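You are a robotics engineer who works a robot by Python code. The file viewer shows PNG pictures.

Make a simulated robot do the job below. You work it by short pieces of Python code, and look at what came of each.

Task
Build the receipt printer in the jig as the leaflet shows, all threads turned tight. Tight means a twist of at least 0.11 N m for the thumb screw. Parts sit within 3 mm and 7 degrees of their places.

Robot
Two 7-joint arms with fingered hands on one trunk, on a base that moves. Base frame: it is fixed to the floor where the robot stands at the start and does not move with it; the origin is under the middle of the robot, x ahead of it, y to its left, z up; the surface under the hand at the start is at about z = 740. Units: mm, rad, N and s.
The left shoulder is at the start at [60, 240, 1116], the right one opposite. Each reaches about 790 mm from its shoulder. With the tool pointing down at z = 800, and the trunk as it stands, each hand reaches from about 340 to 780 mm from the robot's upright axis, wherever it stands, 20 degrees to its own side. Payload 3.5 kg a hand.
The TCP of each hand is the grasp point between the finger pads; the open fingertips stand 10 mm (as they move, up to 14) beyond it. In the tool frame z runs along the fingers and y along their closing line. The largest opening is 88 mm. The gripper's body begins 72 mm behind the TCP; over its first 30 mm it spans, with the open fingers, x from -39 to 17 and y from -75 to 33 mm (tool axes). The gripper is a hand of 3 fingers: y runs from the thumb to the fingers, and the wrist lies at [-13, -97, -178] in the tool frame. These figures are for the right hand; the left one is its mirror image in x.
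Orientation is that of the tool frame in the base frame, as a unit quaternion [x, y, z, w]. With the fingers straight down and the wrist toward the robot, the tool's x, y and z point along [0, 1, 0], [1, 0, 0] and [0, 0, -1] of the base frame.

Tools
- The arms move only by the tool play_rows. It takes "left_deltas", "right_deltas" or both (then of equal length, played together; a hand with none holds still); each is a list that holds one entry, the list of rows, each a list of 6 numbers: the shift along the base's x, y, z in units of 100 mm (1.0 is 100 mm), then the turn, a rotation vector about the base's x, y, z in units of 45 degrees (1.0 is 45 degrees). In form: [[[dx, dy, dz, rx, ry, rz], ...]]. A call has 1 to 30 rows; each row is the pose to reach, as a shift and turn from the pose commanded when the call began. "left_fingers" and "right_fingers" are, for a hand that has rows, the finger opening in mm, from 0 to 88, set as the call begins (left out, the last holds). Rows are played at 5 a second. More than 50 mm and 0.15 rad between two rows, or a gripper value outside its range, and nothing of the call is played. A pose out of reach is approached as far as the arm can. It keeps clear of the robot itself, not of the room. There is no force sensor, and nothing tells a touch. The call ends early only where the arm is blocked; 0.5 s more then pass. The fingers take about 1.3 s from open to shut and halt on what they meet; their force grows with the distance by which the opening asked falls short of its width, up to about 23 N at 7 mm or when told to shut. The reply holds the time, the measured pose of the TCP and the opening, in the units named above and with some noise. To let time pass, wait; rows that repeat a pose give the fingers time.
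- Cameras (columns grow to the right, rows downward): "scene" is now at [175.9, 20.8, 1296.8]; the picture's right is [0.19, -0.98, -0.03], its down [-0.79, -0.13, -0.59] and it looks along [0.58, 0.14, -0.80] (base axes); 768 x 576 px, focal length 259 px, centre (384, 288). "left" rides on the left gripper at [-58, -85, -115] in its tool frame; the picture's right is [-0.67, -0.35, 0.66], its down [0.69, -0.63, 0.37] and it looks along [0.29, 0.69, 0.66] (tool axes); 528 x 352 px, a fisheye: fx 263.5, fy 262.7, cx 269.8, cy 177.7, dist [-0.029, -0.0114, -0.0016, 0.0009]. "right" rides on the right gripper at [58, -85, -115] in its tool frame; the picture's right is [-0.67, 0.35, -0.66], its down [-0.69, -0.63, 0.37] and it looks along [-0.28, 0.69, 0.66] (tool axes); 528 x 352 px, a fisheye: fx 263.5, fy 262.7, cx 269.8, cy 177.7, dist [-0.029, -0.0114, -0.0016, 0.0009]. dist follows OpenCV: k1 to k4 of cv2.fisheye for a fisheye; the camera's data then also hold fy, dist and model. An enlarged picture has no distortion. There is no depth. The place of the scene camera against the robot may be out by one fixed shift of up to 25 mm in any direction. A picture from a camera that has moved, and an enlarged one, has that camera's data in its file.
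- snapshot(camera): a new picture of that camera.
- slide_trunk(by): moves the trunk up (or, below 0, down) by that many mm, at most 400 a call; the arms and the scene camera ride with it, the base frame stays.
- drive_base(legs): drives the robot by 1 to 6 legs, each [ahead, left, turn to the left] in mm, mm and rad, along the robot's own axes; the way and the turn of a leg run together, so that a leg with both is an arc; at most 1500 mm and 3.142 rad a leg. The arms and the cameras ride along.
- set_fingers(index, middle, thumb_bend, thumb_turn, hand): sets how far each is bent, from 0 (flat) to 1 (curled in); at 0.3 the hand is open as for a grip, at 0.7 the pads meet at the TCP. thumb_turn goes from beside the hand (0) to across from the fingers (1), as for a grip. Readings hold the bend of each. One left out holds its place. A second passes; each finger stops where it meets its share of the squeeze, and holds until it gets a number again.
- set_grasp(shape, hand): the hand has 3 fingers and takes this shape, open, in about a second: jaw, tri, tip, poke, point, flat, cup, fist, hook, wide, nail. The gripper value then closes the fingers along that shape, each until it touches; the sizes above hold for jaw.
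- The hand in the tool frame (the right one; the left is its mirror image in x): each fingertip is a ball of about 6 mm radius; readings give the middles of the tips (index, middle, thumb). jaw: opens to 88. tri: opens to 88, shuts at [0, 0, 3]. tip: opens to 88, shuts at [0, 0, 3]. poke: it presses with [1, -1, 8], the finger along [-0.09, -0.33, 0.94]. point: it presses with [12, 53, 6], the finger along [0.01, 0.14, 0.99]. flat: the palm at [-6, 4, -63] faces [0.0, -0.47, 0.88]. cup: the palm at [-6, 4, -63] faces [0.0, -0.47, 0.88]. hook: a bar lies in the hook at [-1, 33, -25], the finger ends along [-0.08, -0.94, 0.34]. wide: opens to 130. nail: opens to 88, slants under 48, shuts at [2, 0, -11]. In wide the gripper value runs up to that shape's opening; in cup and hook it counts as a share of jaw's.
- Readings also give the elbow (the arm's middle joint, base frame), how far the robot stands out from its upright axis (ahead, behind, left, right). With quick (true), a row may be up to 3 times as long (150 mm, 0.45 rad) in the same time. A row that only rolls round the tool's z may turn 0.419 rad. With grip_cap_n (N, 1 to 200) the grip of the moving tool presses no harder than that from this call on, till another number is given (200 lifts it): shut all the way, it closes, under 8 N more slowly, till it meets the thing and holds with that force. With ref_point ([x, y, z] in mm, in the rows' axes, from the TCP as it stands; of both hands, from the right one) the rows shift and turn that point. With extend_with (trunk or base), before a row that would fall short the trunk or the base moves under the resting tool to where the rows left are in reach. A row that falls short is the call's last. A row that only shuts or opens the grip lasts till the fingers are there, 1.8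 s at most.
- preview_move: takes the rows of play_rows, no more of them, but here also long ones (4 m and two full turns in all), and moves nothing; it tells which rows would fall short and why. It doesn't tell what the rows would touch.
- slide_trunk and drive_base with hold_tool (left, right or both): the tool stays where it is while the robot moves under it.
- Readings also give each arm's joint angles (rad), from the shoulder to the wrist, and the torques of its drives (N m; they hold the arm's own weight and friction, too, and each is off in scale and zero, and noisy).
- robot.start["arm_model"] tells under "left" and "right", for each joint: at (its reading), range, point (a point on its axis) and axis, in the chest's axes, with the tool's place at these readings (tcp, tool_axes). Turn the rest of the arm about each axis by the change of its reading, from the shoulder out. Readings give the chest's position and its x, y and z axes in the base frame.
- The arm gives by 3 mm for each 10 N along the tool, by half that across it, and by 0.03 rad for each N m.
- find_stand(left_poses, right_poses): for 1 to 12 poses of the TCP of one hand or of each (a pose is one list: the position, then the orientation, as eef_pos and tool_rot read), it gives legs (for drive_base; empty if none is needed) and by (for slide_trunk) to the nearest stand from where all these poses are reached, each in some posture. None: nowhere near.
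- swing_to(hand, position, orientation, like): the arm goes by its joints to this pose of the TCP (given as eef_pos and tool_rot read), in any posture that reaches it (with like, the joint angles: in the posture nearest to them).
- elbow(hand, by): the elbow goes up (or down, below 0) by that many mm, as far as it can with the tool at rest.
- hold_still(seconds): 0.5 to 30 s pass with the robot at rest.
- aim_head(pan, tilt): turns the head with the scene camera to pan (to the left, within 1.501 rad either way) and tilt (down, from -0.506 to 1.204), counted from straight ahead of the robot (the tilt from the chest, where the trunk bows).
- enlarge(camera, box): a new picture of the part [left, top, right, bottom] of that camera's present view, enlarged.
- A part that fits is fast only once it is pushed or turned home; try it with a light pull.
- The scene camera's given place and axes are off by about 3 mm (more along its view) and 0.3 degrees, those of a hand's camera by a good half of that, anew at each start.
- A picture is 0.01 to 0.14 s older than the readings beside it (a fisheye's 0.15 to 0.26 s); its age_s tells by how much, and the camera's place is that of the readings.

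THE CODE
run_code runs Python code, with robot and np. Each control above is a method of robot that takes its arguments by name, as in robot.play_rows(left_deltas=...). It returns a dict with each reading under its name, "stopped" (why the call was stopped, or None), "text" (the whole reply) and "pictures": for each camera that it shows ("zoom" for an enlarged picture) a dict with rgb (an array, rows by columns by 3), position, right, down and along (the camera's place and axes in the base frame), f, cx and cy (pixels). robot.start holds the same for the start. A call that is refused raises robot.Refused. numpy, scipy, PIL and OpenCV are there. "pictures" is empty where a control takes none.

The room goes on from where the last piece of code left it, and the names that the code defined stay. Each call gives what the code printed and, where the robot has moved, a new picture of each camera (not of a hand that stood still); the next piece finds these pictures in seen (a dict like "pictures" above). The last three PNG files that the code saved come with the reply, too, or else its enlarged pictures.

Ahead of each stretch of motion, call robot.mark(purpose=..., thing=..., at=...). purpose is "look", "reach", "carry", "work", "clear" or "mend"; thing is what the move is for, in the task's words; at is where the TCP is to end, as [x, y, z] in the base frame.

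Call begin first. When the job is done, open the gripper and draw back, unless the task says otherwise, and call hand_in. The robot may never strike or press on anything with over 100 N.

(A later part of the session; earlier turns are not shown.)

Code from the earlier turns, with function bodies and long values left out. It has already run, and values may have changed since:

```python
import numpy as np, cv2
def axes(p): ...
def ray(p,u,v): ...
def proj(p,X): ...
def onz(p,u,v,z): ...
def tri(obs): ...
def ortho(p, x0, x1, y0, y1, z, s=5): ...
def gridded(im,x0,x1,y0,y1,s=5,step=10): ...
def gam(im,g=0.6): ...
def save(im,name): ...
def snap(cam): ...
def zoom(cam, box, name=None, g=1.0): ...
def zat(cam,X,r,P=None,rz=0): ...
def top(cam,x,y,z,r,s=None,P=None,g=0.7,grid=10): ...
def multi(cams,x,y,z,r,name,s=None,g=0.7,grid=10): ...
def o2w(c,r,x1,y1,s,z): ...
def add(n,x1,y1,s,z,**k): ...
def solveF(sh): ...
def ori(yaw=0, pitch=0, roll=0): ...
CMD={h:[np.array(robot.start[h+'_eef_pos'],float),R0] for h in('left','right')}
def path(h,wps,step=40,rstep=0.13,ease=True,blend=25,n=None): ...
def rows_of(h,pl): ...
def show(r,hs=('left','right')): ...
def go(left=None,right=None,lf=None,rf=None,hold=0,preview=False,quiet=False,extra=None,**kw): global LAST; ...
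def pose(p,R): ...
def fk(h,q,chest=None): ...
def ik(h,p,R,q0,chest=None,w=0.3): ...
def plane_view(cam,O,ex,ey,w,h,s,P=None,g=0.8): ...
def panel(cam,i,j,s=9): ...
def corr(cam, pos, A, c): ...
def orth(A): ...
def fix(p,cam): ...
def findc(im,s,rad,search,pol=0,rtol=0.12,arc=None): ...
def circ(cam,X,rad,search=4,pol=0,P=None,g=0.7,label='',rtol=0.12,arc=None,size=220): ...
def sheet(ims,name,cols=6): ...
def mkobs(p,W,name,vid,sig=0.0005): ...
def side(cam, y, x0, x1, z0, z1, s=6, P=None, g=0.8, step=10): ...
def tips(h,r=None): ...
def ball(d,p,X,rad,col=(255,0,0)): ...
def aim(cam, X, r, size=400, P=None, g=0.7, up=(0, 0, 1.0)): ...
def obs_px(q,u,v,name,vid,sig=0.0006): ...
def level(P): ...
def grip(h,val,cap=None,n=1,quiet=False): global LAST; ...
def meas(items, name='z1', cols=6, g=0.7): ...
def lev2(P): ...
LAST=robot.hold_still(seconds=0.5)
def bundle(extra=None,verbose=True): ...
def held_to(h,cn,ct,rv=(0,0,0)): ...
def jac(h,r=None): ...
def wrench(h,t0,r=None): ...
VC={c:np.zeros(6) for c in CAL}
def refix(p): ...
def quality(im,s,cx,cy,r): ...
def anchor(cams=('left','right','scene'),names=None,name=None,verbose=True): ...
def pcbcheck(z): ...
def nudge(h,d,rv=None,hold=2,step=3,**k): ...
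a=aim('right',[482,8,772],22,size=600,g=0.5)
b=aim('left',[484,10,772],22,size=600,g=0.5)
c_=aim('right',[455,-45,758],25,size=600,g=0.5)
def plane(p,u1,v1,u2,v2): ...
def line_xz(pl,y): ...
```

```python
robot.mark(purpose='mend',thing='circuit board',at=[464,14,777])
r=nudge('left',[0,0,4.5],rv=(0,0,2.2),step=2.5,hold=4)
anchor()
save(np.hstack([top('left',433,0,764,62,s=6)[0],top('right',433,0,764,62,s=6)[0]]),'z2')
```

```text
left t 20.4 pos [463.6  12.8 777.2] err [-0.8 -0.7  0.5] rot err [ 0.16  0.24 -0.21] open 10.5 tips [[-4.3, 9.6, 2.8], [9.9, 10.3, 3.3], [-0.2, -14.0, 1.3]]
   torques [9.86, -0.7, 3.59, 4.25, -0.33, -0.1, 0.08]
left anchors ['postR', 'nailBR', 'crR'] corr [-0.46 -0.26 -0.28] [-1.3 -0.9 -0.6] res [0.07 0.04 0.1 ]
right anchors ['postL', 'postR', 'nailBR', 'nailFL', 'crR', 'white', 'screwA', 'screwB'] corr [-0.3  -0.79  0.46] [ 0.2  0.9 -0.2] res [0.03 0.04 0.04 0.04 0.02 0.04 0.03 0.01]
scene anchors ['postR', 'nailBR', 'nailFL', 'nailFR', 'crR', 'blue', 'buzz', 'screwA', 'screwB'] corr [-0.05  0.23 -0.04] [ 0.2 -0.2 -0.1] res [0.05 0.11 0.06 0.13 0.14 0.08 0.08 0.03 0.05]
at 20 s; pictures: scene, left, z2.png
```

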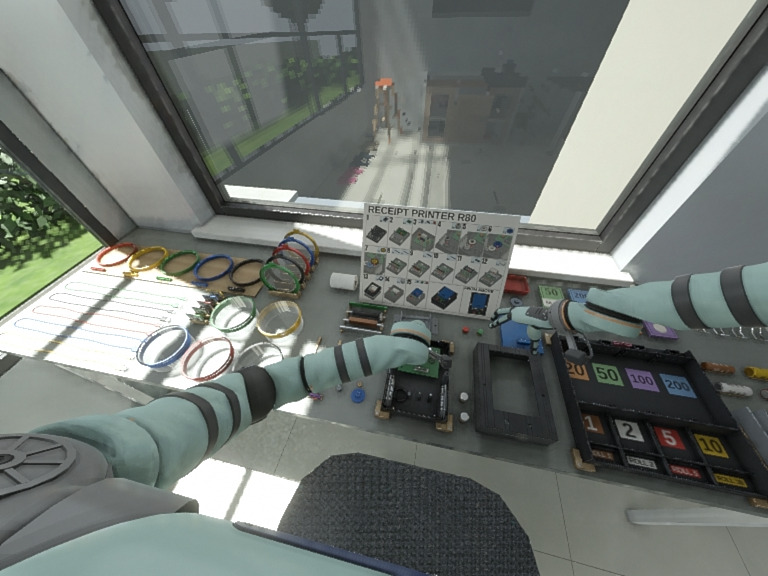

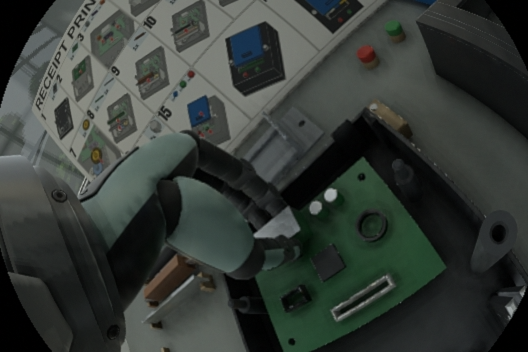

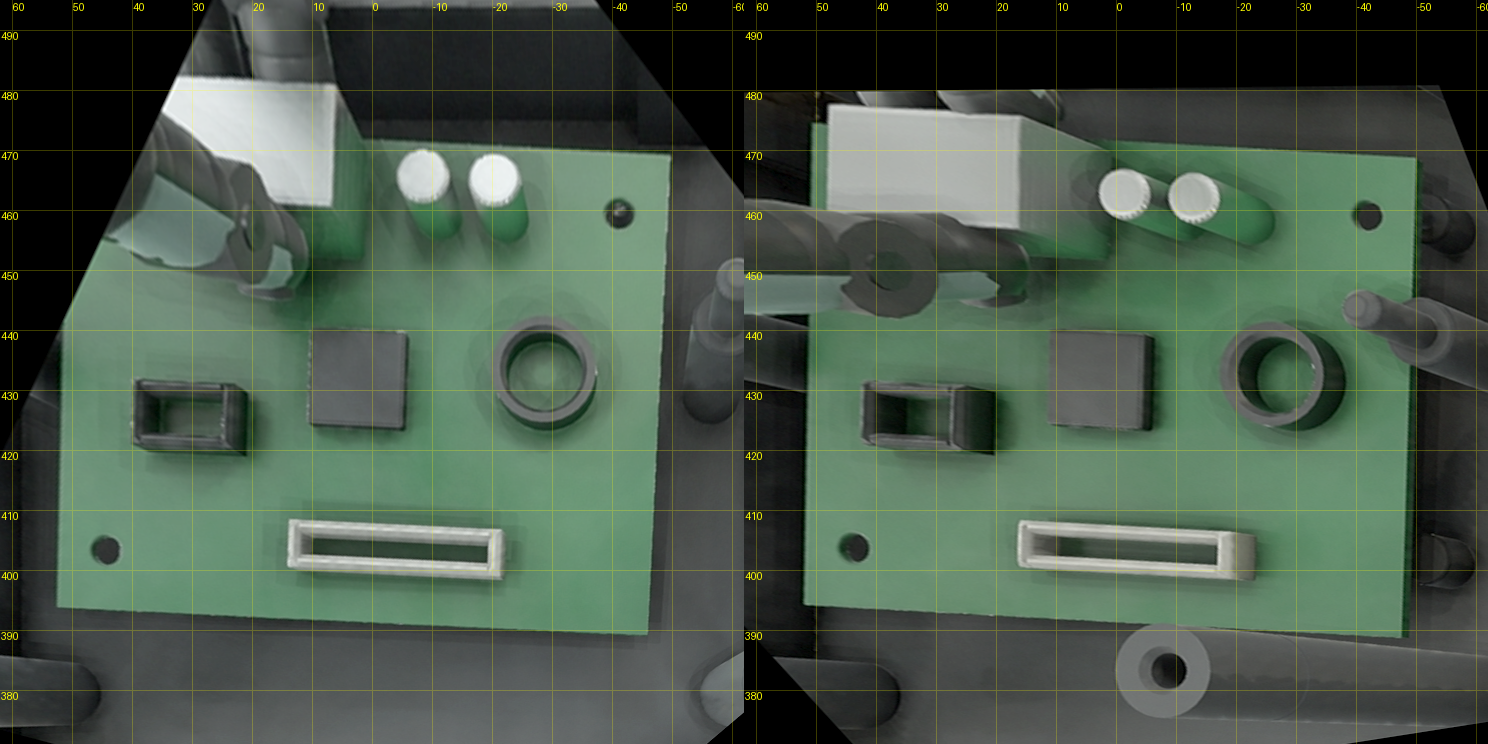

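```python
r=grip('left',12.5,n=4); print(r['left_bend'])
anchor()
save(np.hstack([top('left',433,0,764,62,s=6)[0],top('right',433,0,764,62,s=6)[0]]),'z2')
```

```text
left t 21.7 pos [463.7  12.8 777.2] err [-0.7 -0.7  0.5] rot err [ 0.16  0.24 -0.21] open 14.7 tips [[-4.4, 11.4, 3.5], [8.4, 10.7, 2.9], [-0.2, -14.0, 1.3]]
[0.66, 0.66, 0.62, 1.0]
left anchors ['postR', 'nailBR', 'crR'] corr [-0.44 -0.36 -0.31] [-1.1 -0.8 -0.6] res [0.07 0.04 0.09]
right anchors ['postL', 'postR', 'nailBR', 'nailFL', 'crR', 'white', 'screwA', 'screwB'] corr [-0.27 -0.64  0.29] [ 0.2  1.1 -0. ] res [0.03 0.06 0.04 0.04 0.02 0.04 0.02 0.01]
scene anchors ['postR', 'nailBR', 'nailFL', 'nailFR', 'crR', 'blue', 'buzz', 'screwA', 'screwB'] corr [-0.01  0.24 -0.1 ] [ 0.2 -0.2 -0.1] res [0.05 0.1  0.05 0.13 0.14 0.08 0.07 0.02 0.04]
at 22 s; pictures: scene, left, z2.png
```

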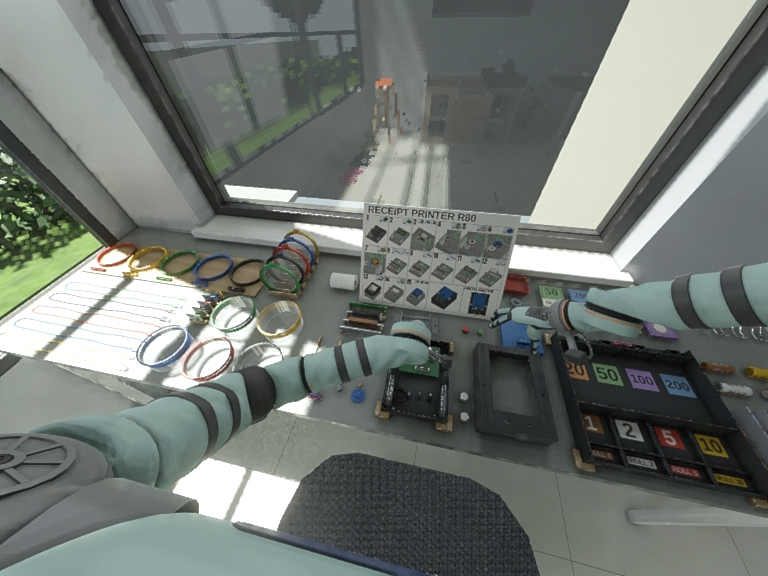

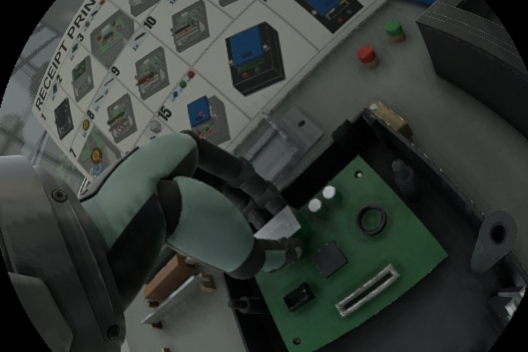

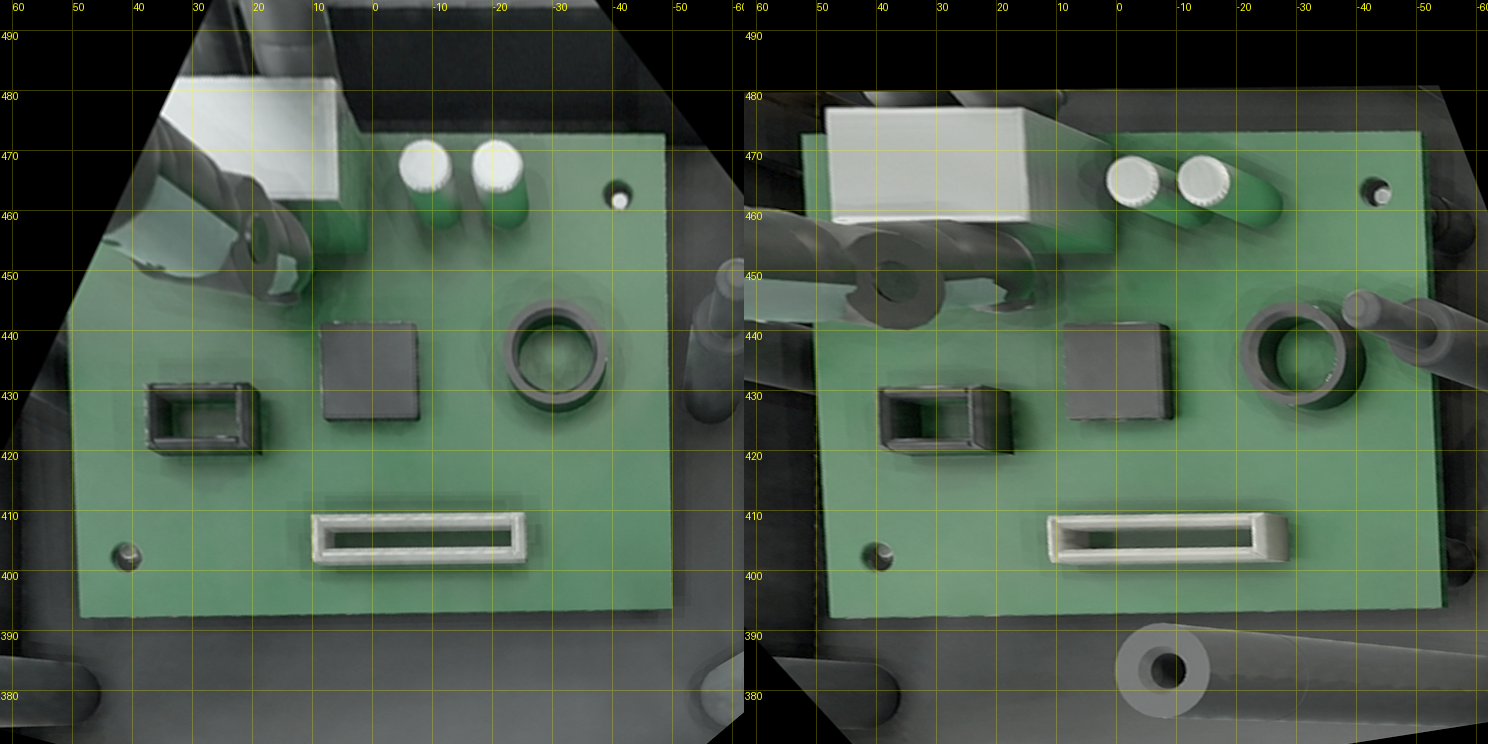

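```python
o=pcbcheck(761)
save(side('right',-49.2,385,485,745,785,s=12,g=0.7,step=5),'z2')
```

```text
h1 tri [464.01 -40.89 761.06] [0.27, 0.27] | at z 761.0 l(463.74 -40.96 r2.33) r(464.32 -40.64 r2.53)
h2 tri [402.67  42.31 762.05] [0.25, 0.36, 0.6] | at z 761.0 l(402.64 42.94 r2.65) r(402.51 43.23 r2.49) s(403.80 42.49 r2.54)
ring tri [435.86 -30.54 764.6 ] [0.2, 0.2] | at z 765.8 l(435.50 -30.63 r8.52) r(435.30 -31.75 r8.11)
pins [463.85 -41.25 759.78] [403.85  42.85 759.78]
at 22 s; pictures: z1.png, z2.png
```

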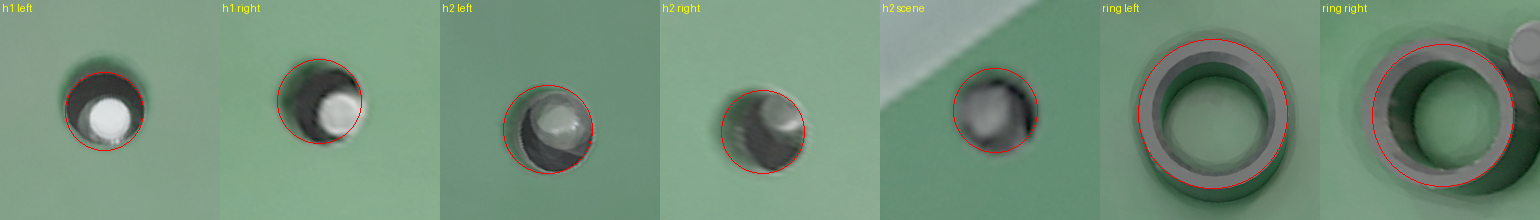

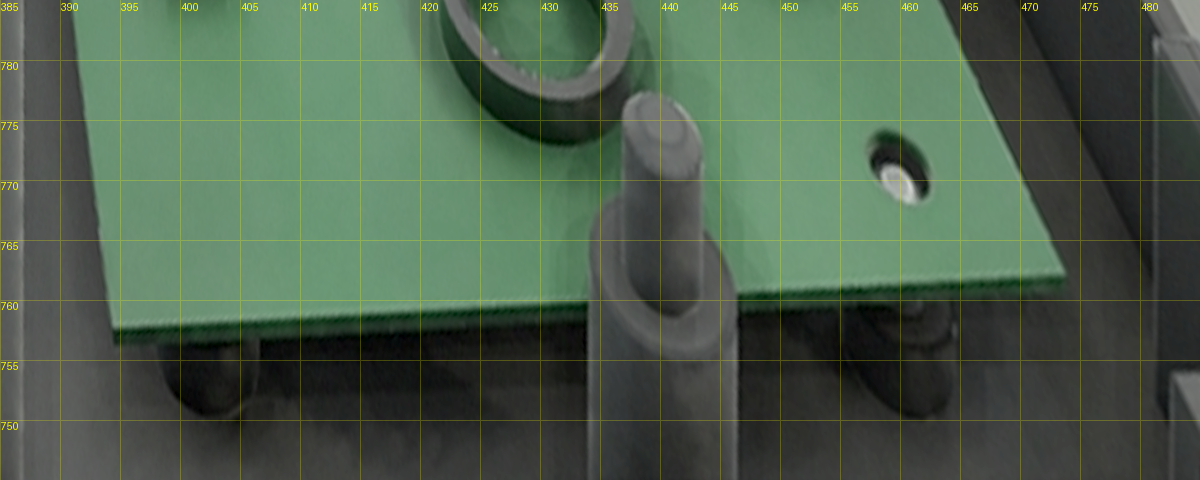

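```python
robot.mark(purpose='carry',thing='circuit board',at=[464.5,14,766])
r=nudge('left',[0.5,0.2,-3.5],step=1.2)
anchor(verbose=False); o=pcbcheck(760)
save(side('right',-49.2,385,485,745,785,s=12,g=0.7,step=5),'z2')
```

```text
left t 23.2 pos [464.7  13.3 773.4] err [-0.2 -0.4  0.2] rot err [ 0.16  0.24 -0.21] open 14.2 tips [[-4.4, 11.4, 3.5], [8.4, 10.7, 2.9], [-0.2, -14.0, 1.3]]
   torques [9.73, -1.22, 3.92, 4.24, -0.41, -0.12, 0.1]
h1 tri [464.04 -40.78 760.72] [0.21, 0.21] | at z 760.0 l(464.29 -40.82 r2.27) r(464.56 -40.02 r2.51)
h2 tri [403.8   43.19 758.87] [0.33, 0.35, 0.38] | at z 760.0 l(403.78 42.16 r2.19) r(403.78 42.35 r1.95) s(402.86 43.16 r2.37)
ring tri [435.89 -29.87 764.59] [0.01, 0.01] | at z 764.8 l(435.78 -29.90 r8.51) r(435.83 -30.06 r8.51)
pins [463.85 -41.25 759.78] [403.85  42.85 759.78]
at 23 s; pictures: scene, z1.png, z2.png
```

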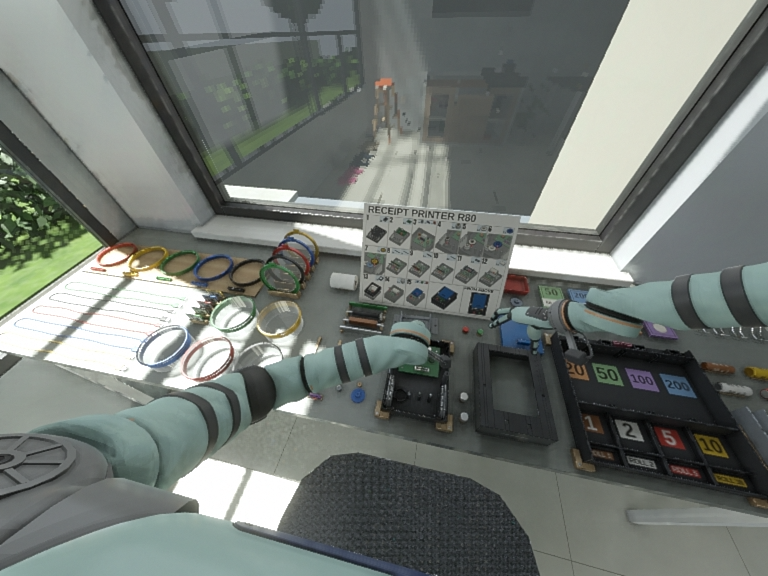

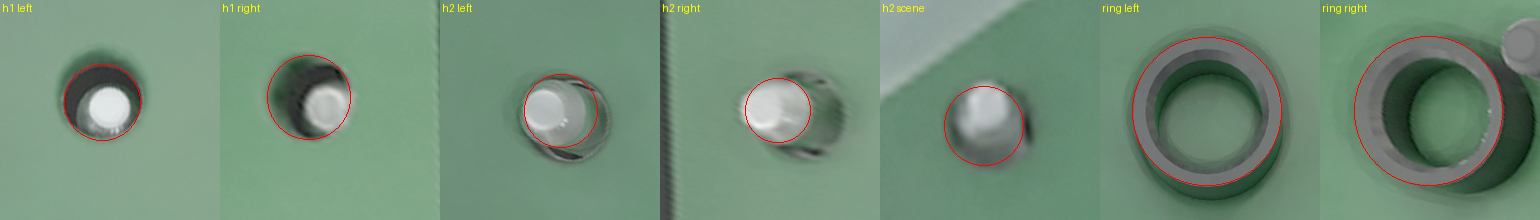

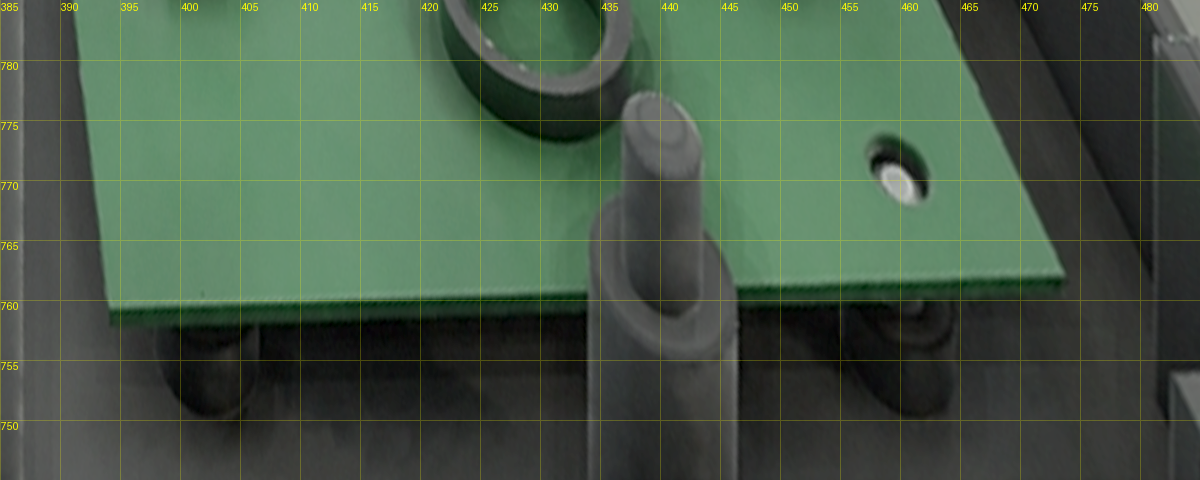

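```python
r=nudge('left',[-0.4,-0.9,-1.5],step=0.9)
anchor(verbose=False); o=pcbcheck(757)
save(side('right',-49.2,385,485,745,785,s=12,g=0.7,step=5),'z2')
```

```text
left t 24.5 pos [463.8  12.6 771.8] err [-0.7 -0.2  0.1] rot err [ 0.16  0.24 -0.21] open 14.1 tips [[-4.4, 11.4, 3.5], [8.4, 10.7, 2.9], [0.2, -15.9, 2.5]]
   torques [9.96, -0.68, 3.51, 4.1, -0.31, -0.12, 0.09]
h1 tri [464.31 -41.01 755.46] [0.0, 0.0] | at z 757.0 l(463.28 -41.05 r2.77) r(463.69 -42.27 r2.23)
h2 tri [404.16  42.88 757.4 ] [1.16, 1.23, 0.43] | at z 757.0 l(404.80 44.47 r2.23) r(403.38 41.81 r2.48) s(404.72 42.64 r2.11)
ring tri [435.72 -30.34 759.98] [0.09, 0.09] | at z 761.8 l(434.77 -30.56 r8.45) r(435.28 -31.89 r9.08)
pins [463.85 -41.25 759.78] [403.85  42.85 759.78]
at 25 s; pictures: scene, z1.png, z2.png
```

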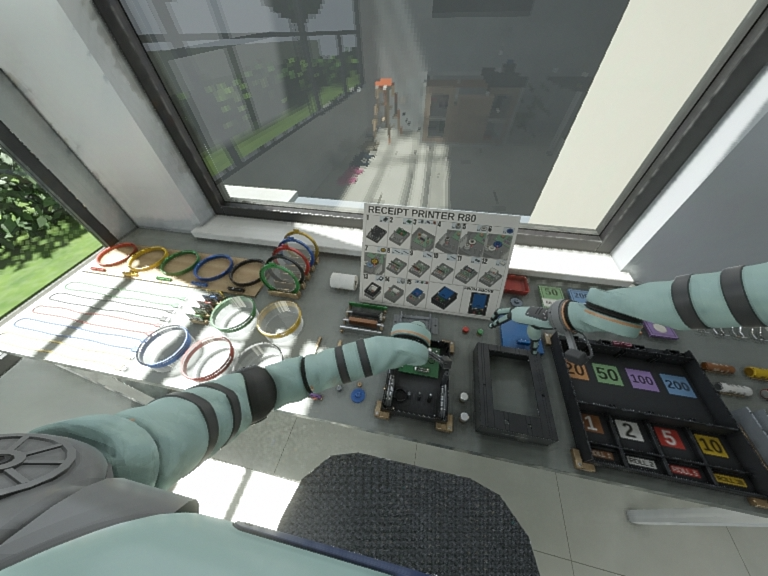

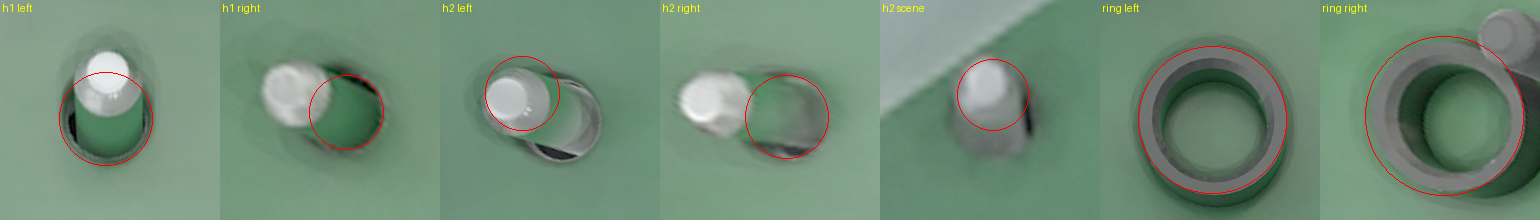

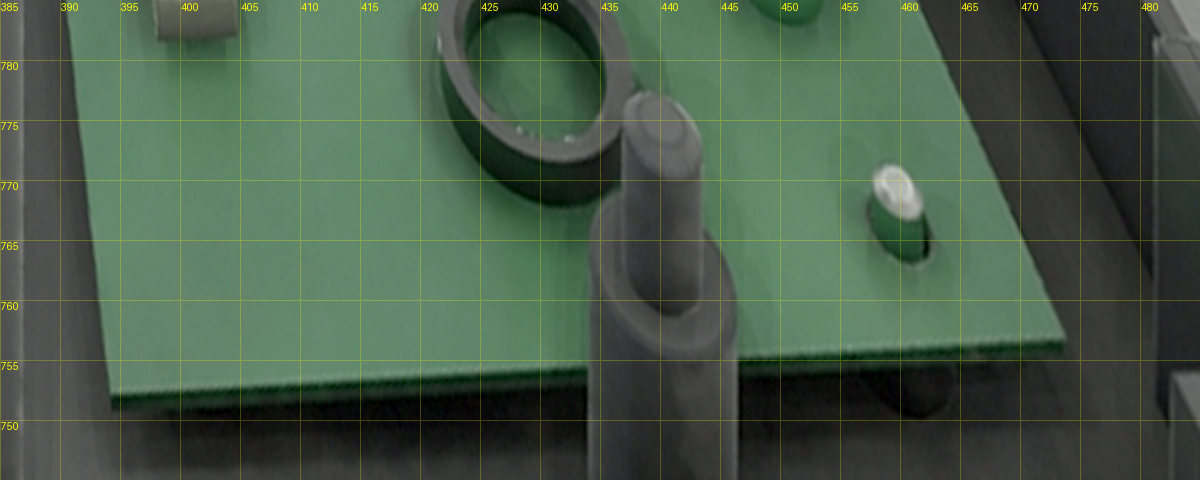

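```python
r=nudge('left',[0.3,0,-5.5],step=1.5)
anchor(verbose=False)
o,raw=meas([('ring',np.array([435.8,-30.3,757.7]),8.5,0,['left','right'],1.5),('cap2',np.array([462,-22.2,763.]),4,-1,['left','right'],2)])
save(side('right',-49.2,385,485,745,785,s=12,g=0.7,step=5),'z2')
q=aim('left',[433,0,755],62,size=600); q2=aim('right',[450,5,760],50,size=600)
save(np.hstack([q['rgb'],q2['rgb']]),'z3')
```

```text
left t 26.2 pos [465.   12.4 770.8] err [ 0.2 -0.4  4.6] rot err [ 0.32 -0.41 -0.2 ] open 14.5 tips [[-5.0, 10.3, 2.5], [8.8, 10.6, 2.7], [0.2, -15.9, 2.5]]
   torques [5.45, -0.2, 1.54, 1.62, 0.7, 0.07, 0.12]
ring tri [436.32 -30.45 757.46] [0.3, 0.3] | at z 757.7 l(436.54 -30.40 r8.68) r(435.95 -30.83 r7.38)
cap2 tri [461.73 -22.64 765.89] [0.06, 0.06] | at z 763.0 l(463.76 -22.11 r4.12) r(463.00 -19.87 r4.10)
at 26 s; pictures: scene, z1.png, z2.png, z3.png
```

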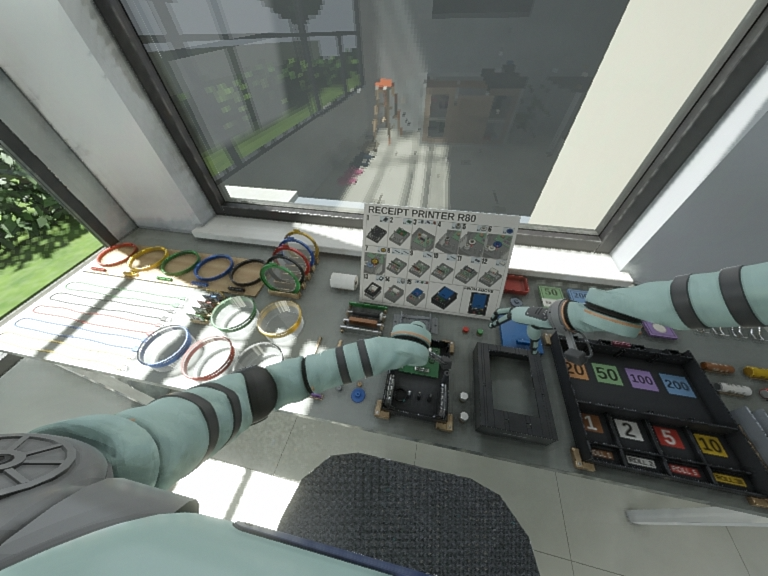

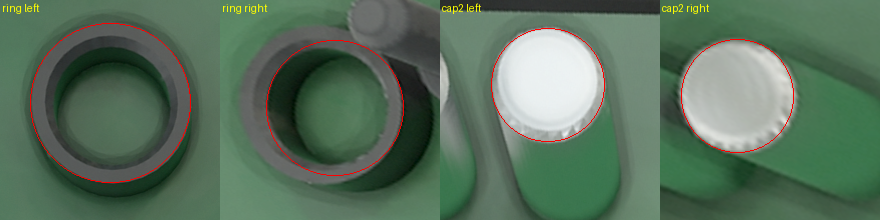

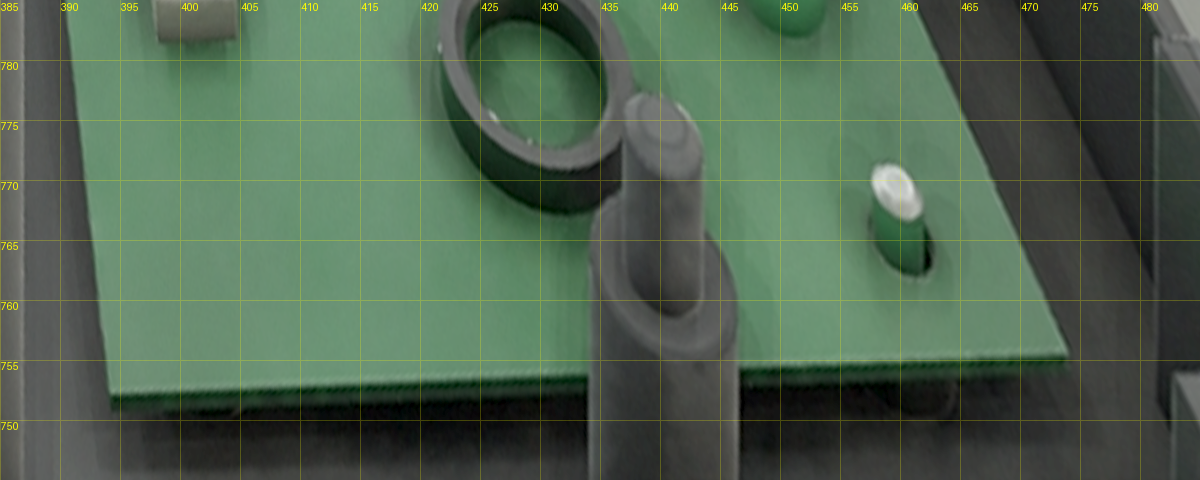

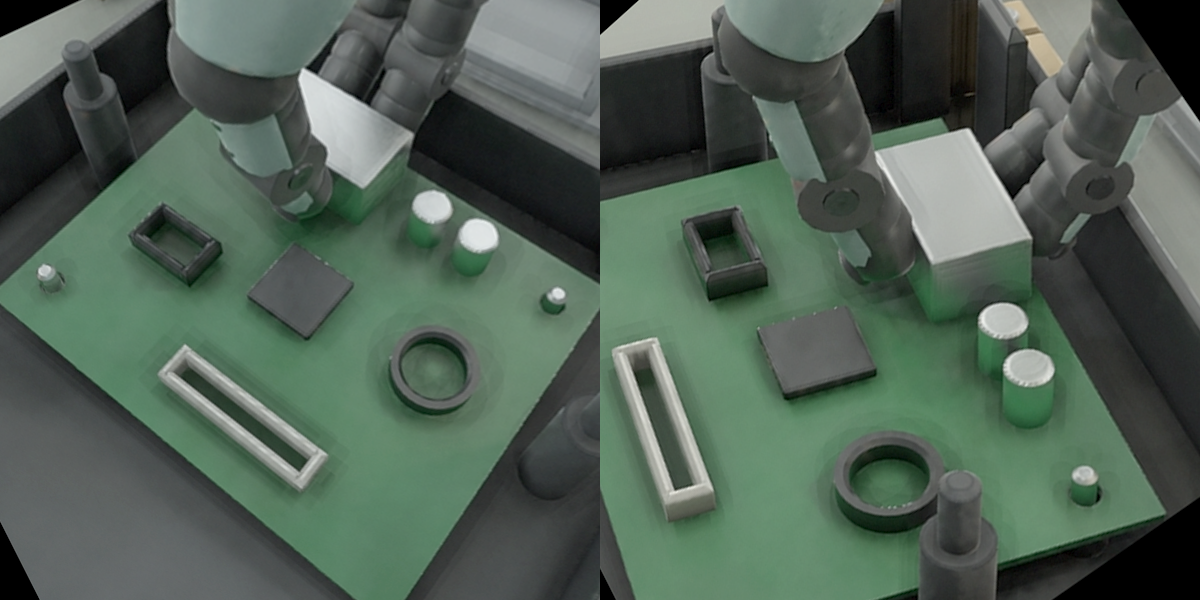

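```python
robot.mark(purpose='clear',thing='circuit board',at=[460,12,790])
c=CMD['left'][0].copy()
go(left=[(c+[-2.5,0,7],)],lf=22,n=3,hold=1)
robot.mark(purpose='work',thing='circuit board',at=[426,-3,763])
go(left=[([461,12,786],ori(0)),([445,4,788],)],step=14,blend=4)
go(left=[([426,-3,782],),([426,-3,770],)],lf=0,step=8,blend=4,hold=1)
anchor(verbose=False)
save(side('right',-49.2,385,485,745,785,s=12,g=0.7,step=5),'z2')
save(side('right',0,395,475,745,815,s=10,g=0.6,step=5),'z3')
```

```text
left t 27.5 pos [463.   11.1 772.4] err [ 0.7 -1.7 -0.8] rot err [ 0.16  0.24 -0.21] open 21.1 tips [[-5.6, 15.1, 2.2], [10.0, 15.0, 3.2], [1.2, -19.7, 1.8]]
left t 29.3 pos [444.5   5.6 787.7] err [-0.5  1.6 -0.3] rot err [ 0.08  0.24 -0.16] open 22.4 tips [[-5.9, 16.0, 3.0], [10.4, 16.6, 2.2], [0.2, -18.7, 1.3]]
left t 31.2 pos [425.3  -2.8 769.5] err [-0.7  0.2 -0.5] rot err [ 0.08  0.24 -0.16] open 0.1 tips [[-4.6, -0.4, 2.1], [9.2, 2.6, 2.1], [1.8, 2.2, 0.3]]
at 39 s; pictures: scene, left, z2.png, z3.png
```

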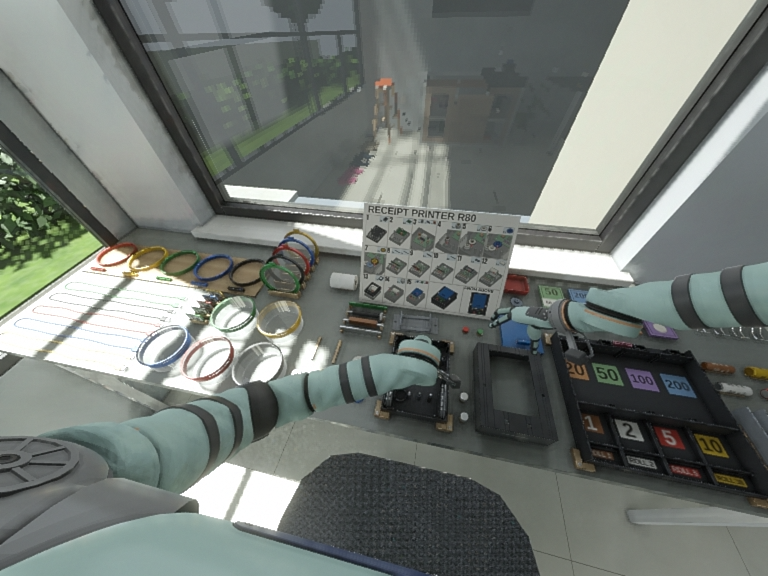

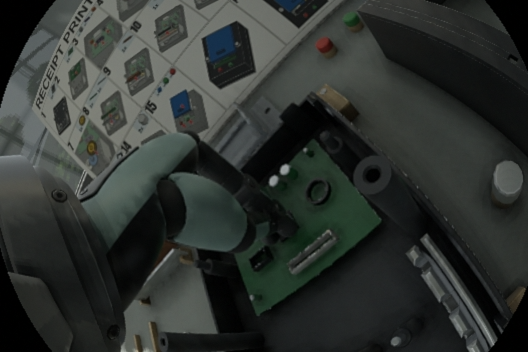

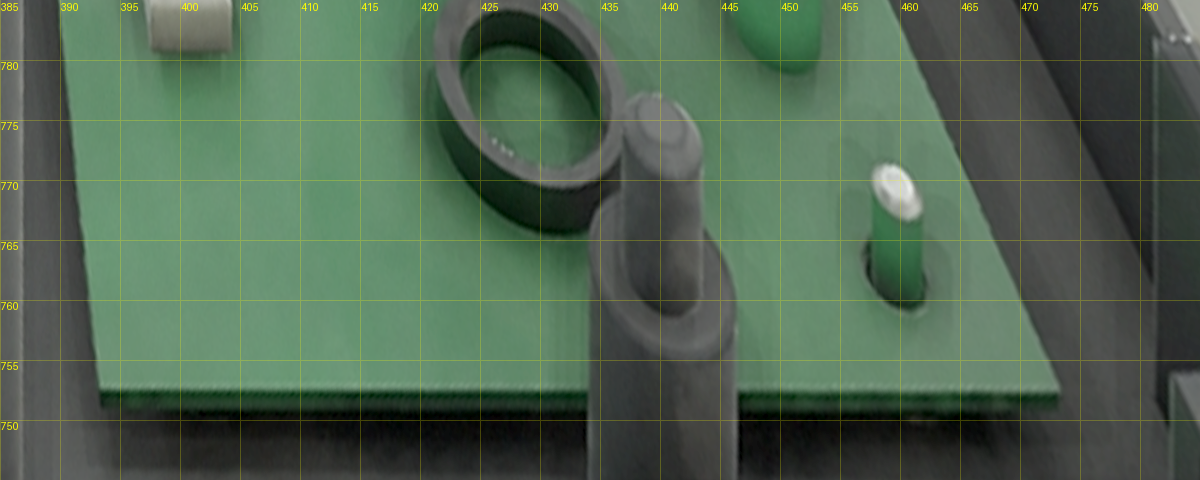

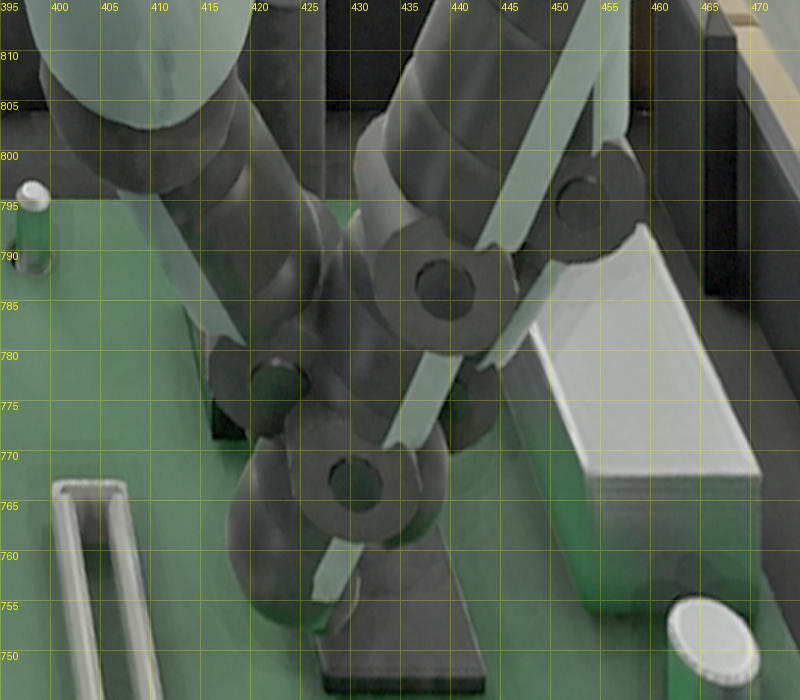

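```python
robot.mark(purpose='work',thing='circuit board',at=[428,-2,762])
t0=LAST['left_joint torques']
r=go(left=[([428.5,-2,764],),([428.5,-2,757.5],)],step=4,blend=0,ease=False,hold=1); print(wrench('left',t0))
robot.mark(purpose='reach',thing='buzzer',at=[323,188,780])
for c_ in VC: VC[c_]=np.zeros(6)
go(left=[([428.5,-2,800],),([420,20,850],ori(-10)),([360,140,840],ori(-55)),([323.0,187.4,790],ori(-70)),([323.0,187.4,775],)],lf=26,blend=15,hold=2)
anchor(name='z2')
```

```text
left t 40.9 pos [430.1  -2.7 763.1] err [ 1.6 -0.7  5.6] rot err [-0.16 -0.    0.  ] open 0.1 tips [[-4.0, -5.6, 0.4], [9.7, -2.4, 0.6], [1.8, 9.4, -2.2]]
(array([ 1.77, -1.87, 12.57,  0.02, -0.02,  0.01]), array([ 1.8, -1.7, 12.6]))
left t 45.0 pos [323.7 189.2 774.6] err [ 0.7  1.8 -0.4] rot err [ 0.27 -0.19  0.04] open 11.0 tips [[-2.8, -1.2, -3.5], [10.0, -0.1, -4.6], [-0.2, 7.1, -4.8]]
left anchors ['postL', 'blue', 'buzz'] corr [-0.01 -0.54 -1.13] [ 0.7 -0.   0.1] res [0.02 0.12 0.13]
right anchors ['postL', 'postR', 'nailBR', 'nailFL', 'crR', 'white', 'screwA', 'screwB'] corr [-0.03 -1.07  0.49] [ 0.3 -0.1 -0. ] res [0.04 0.   0.05 0.03 0.04 0.02 0.06 0.19]
scene anchors ['postL', 'postR', 'nailBR', 'nailFL', 'nailFR', 'crR', 'white', 'blue', 'screwA', 'screwB'] corr [-0.05  0.23 -0.14] [ 0.2 -0.2 -0.2] res [0.04 0.03 0.11 0.04 0.11 0.11 0.04 0.05 0.02 0.06]
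at 61 s; pictures: scene, left, z2.png
```

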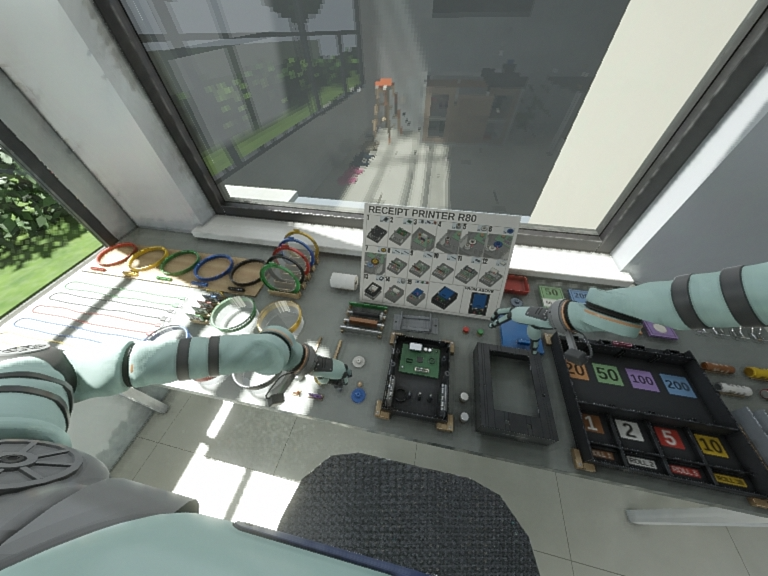

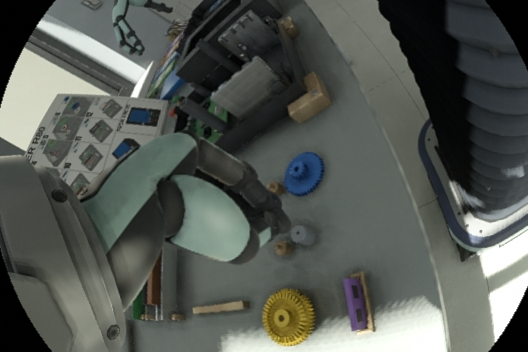

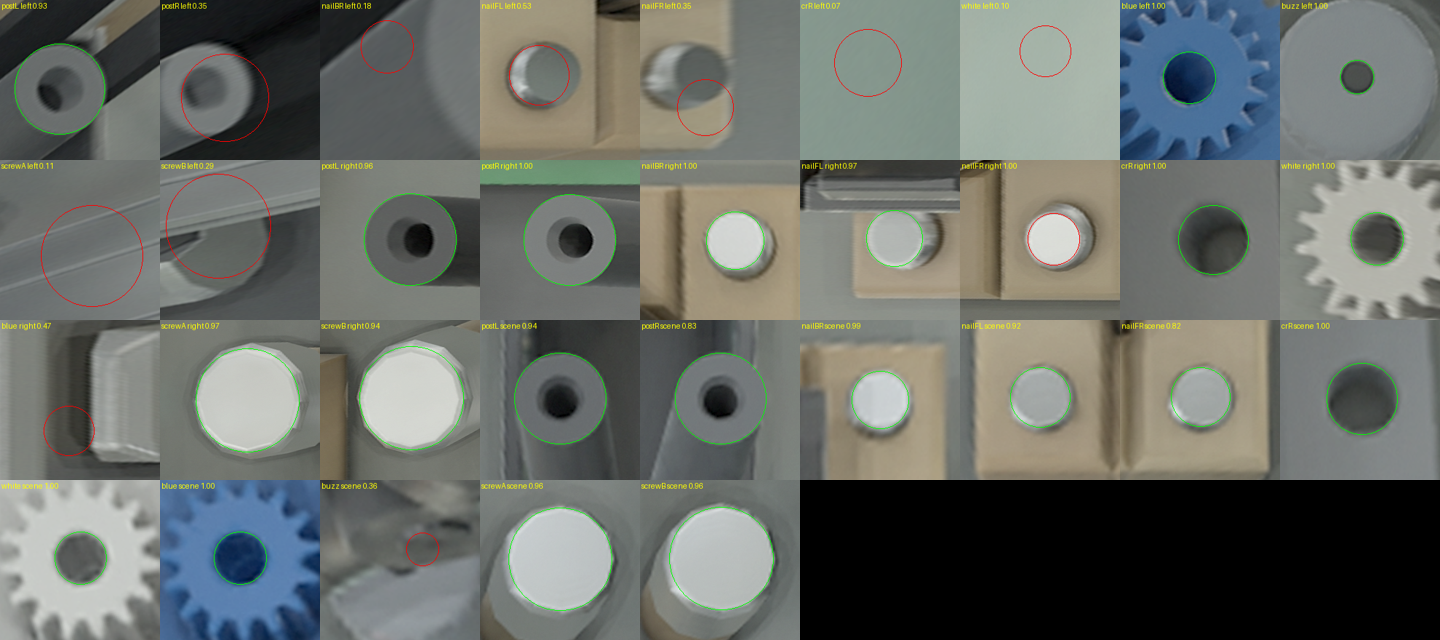

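```python
T=np.array(LAST['left_eef_pos'])
a=aim('left',T+[0,0,8],30,size=500); b=aim('scene',T+[0,0,15],45,size=500); c_=aim('right',T+[0,0,15],45,size=500)
save(np.hstack([a['rgb'],b['rgb'],c_['rgb']]),'z1'); print(LAST['left_bend'])
```

```text
[0.75, 0.74, 0.79, 1.0]
at 65 s; pictures: z1.png
```

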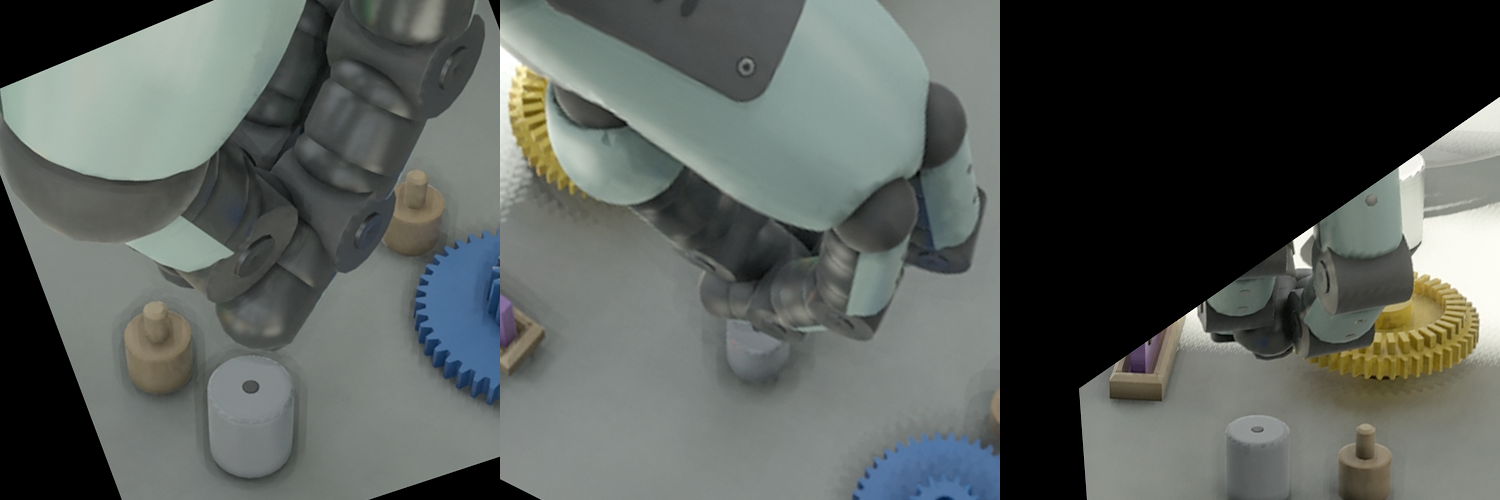

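```python
robot.mark(purpose='mend',thing='buzzer',at=[323,187.4,775])
LAST=robot.set_fingers(index=0.56,middle=0.56,thumb_bend=0.54,hand='left'); show(LAST,['left']); print(LAST['left_bend'],LAST['left_shape'])
```

```text
left t 66.3 pos [323.6 189.2 774.6] err [ 0.6  1.8 -0.4] rot err [ 0.27 -0.19  0.04] open 0.0 tips [[-3.8, -4.3, -3.8], [10.0, -0.1, -4.6], [-0.2, 7.1, -4.8]]
[0.75, 0.74, 0.78, 1.0] fingers
at 66 s; pictures: scene, left
```

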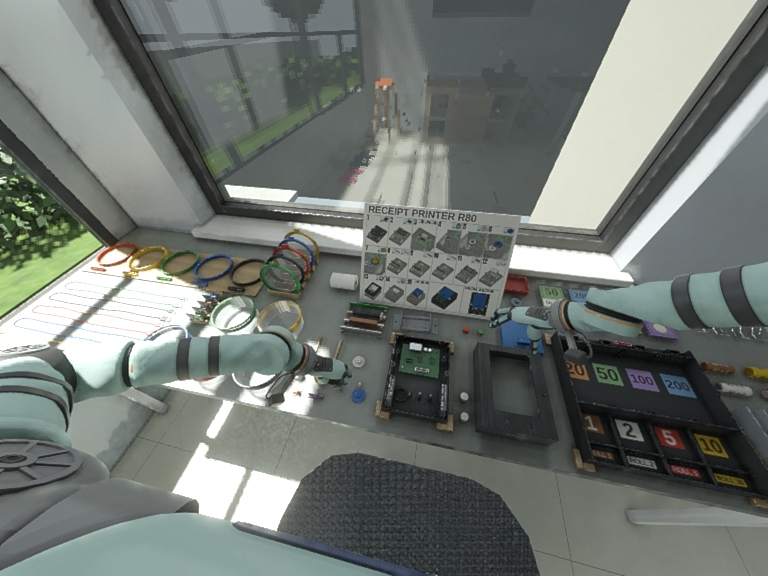

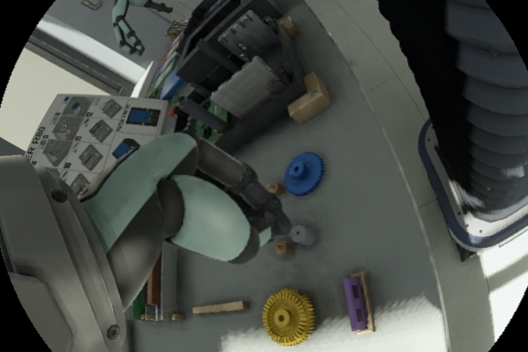

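```python
LAST=robot.set_fingers(thumb_bend=0.35,hand='left'); show(LAST,['left']); print(LAST['left_bend'],LAST['left_shape']); print(LAST['text'][:200])
```

```text
left t 67.2 pos [323.6 189.2 774.6] err [ 0.6  1.8 -0.4] rot err [ 0.27 -0.19  0.04] open 0.0 tips [[-3.5, -3.5, -2.6], [9.1, 1.4, -4.3], [0.2, 6.6, -3.3]]
[0.75, 0.74, 0.78, 1.0] fingers
clock: 67.2
left_eef_pos: [323.6, 189.2, 774.6]
left_tool_rot: [0.985, 0.174, 0.002, -0.002]
left_opening: 0.0
left_shape: fingers
left_bend: [0.75, 0.74, 0.78, 1.0]
left_fingertips: [[-3.5, -3.5, -2.
at 67 s; pictures: scene
```

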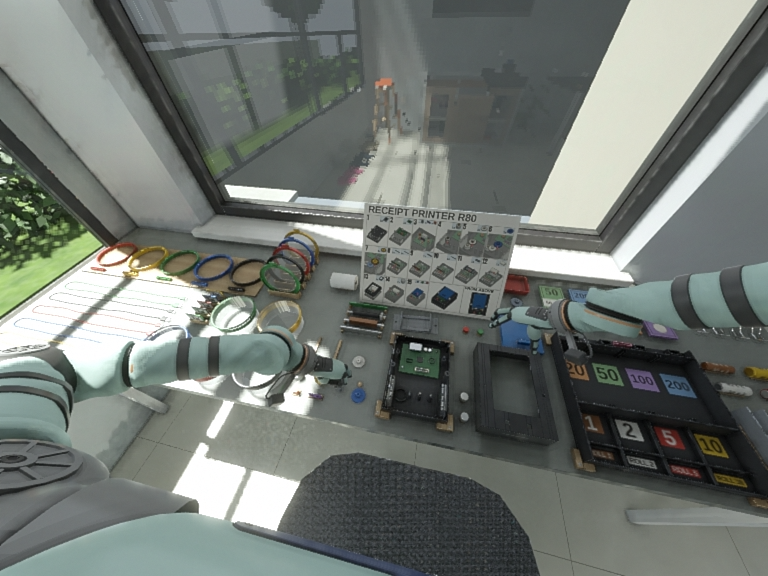

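```python
r=grip('left',88,n=1); print(LAST['left_bend'],LAST['left_shape'])
```

```text
left t 68.8 pos [323.6 189.2 774.6] err [ 0.6  1.8 -0.4] rot err [ 0.27 -0.19  0.04] open 86.5 tips [[-4.9, 49.3, 1.3], [9.5, 50.6, 3.0], [0.3, -50.6, 1.1]]
[0.3, 0.3, 0.3, 0.97] jaw
at 69 s; pictures: scene, left
```

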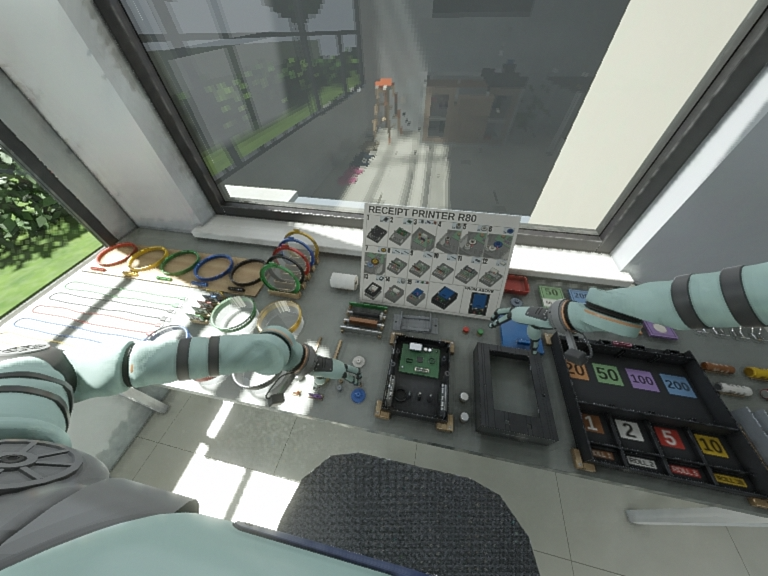

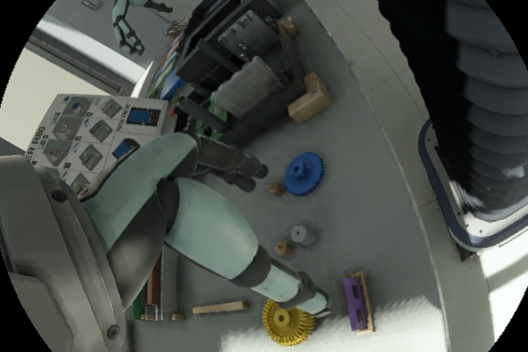

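```python
anchor()
save(np.hstack([top('scene',425,0,757.5,45,s=8.5,grid=5)[0],top('right',425,0,757.5,45,s=8.5,grid=5)[0]]),'z1')
save(np.hstack([top('scene',300,268,754,45,s=8.5,grid=5,g=1)[0],top('left',300,268,754,45,s=8.5,grid=5,g=1)[0]]),'z2')
a=aim('left',[297,243,748],25,size=500); b=aim('left',[343,241,752],28,size=500); c_=aim('left',[319,139,746],25,size=500)
save(np.hstack([a['rgb'],b['rgb'],c_['rgb']]),'z3')
```

```text
left anchors ['postL', 'blue', 'buzz'] corr [-0.08 -0.48 -1.08] [ 0.6 -0.1  0.2] res [0.03 0.12 0.13]
right anchors ['postL', 'postR', 'nailBR', 'nailFL', 'crR', 'white', 'screwA', 'screwB'] corr [-0.01 -1.08  0.46] [ 0.3 -0.  -0.1] res [0.04 0.01 0.04 0.02 0.02 0.01 0.05 0.2 ]
scene anchors ['postL', 'postR', 'nailBR', 'nailFL', 'nailFR', 'crR', 'white', 'blue', 'buzz', 'screwA', 'screwB'] corr [-0.02  0.21 -0.13] [ 0.2 -0.2 -0.1] res [0.04 0.04 0.12 0.05 0.11 0.13 0.04 0.05 0.07 0.03 0.05]
at 69 s; pictures: z1.png, z2.png, z3.png
```

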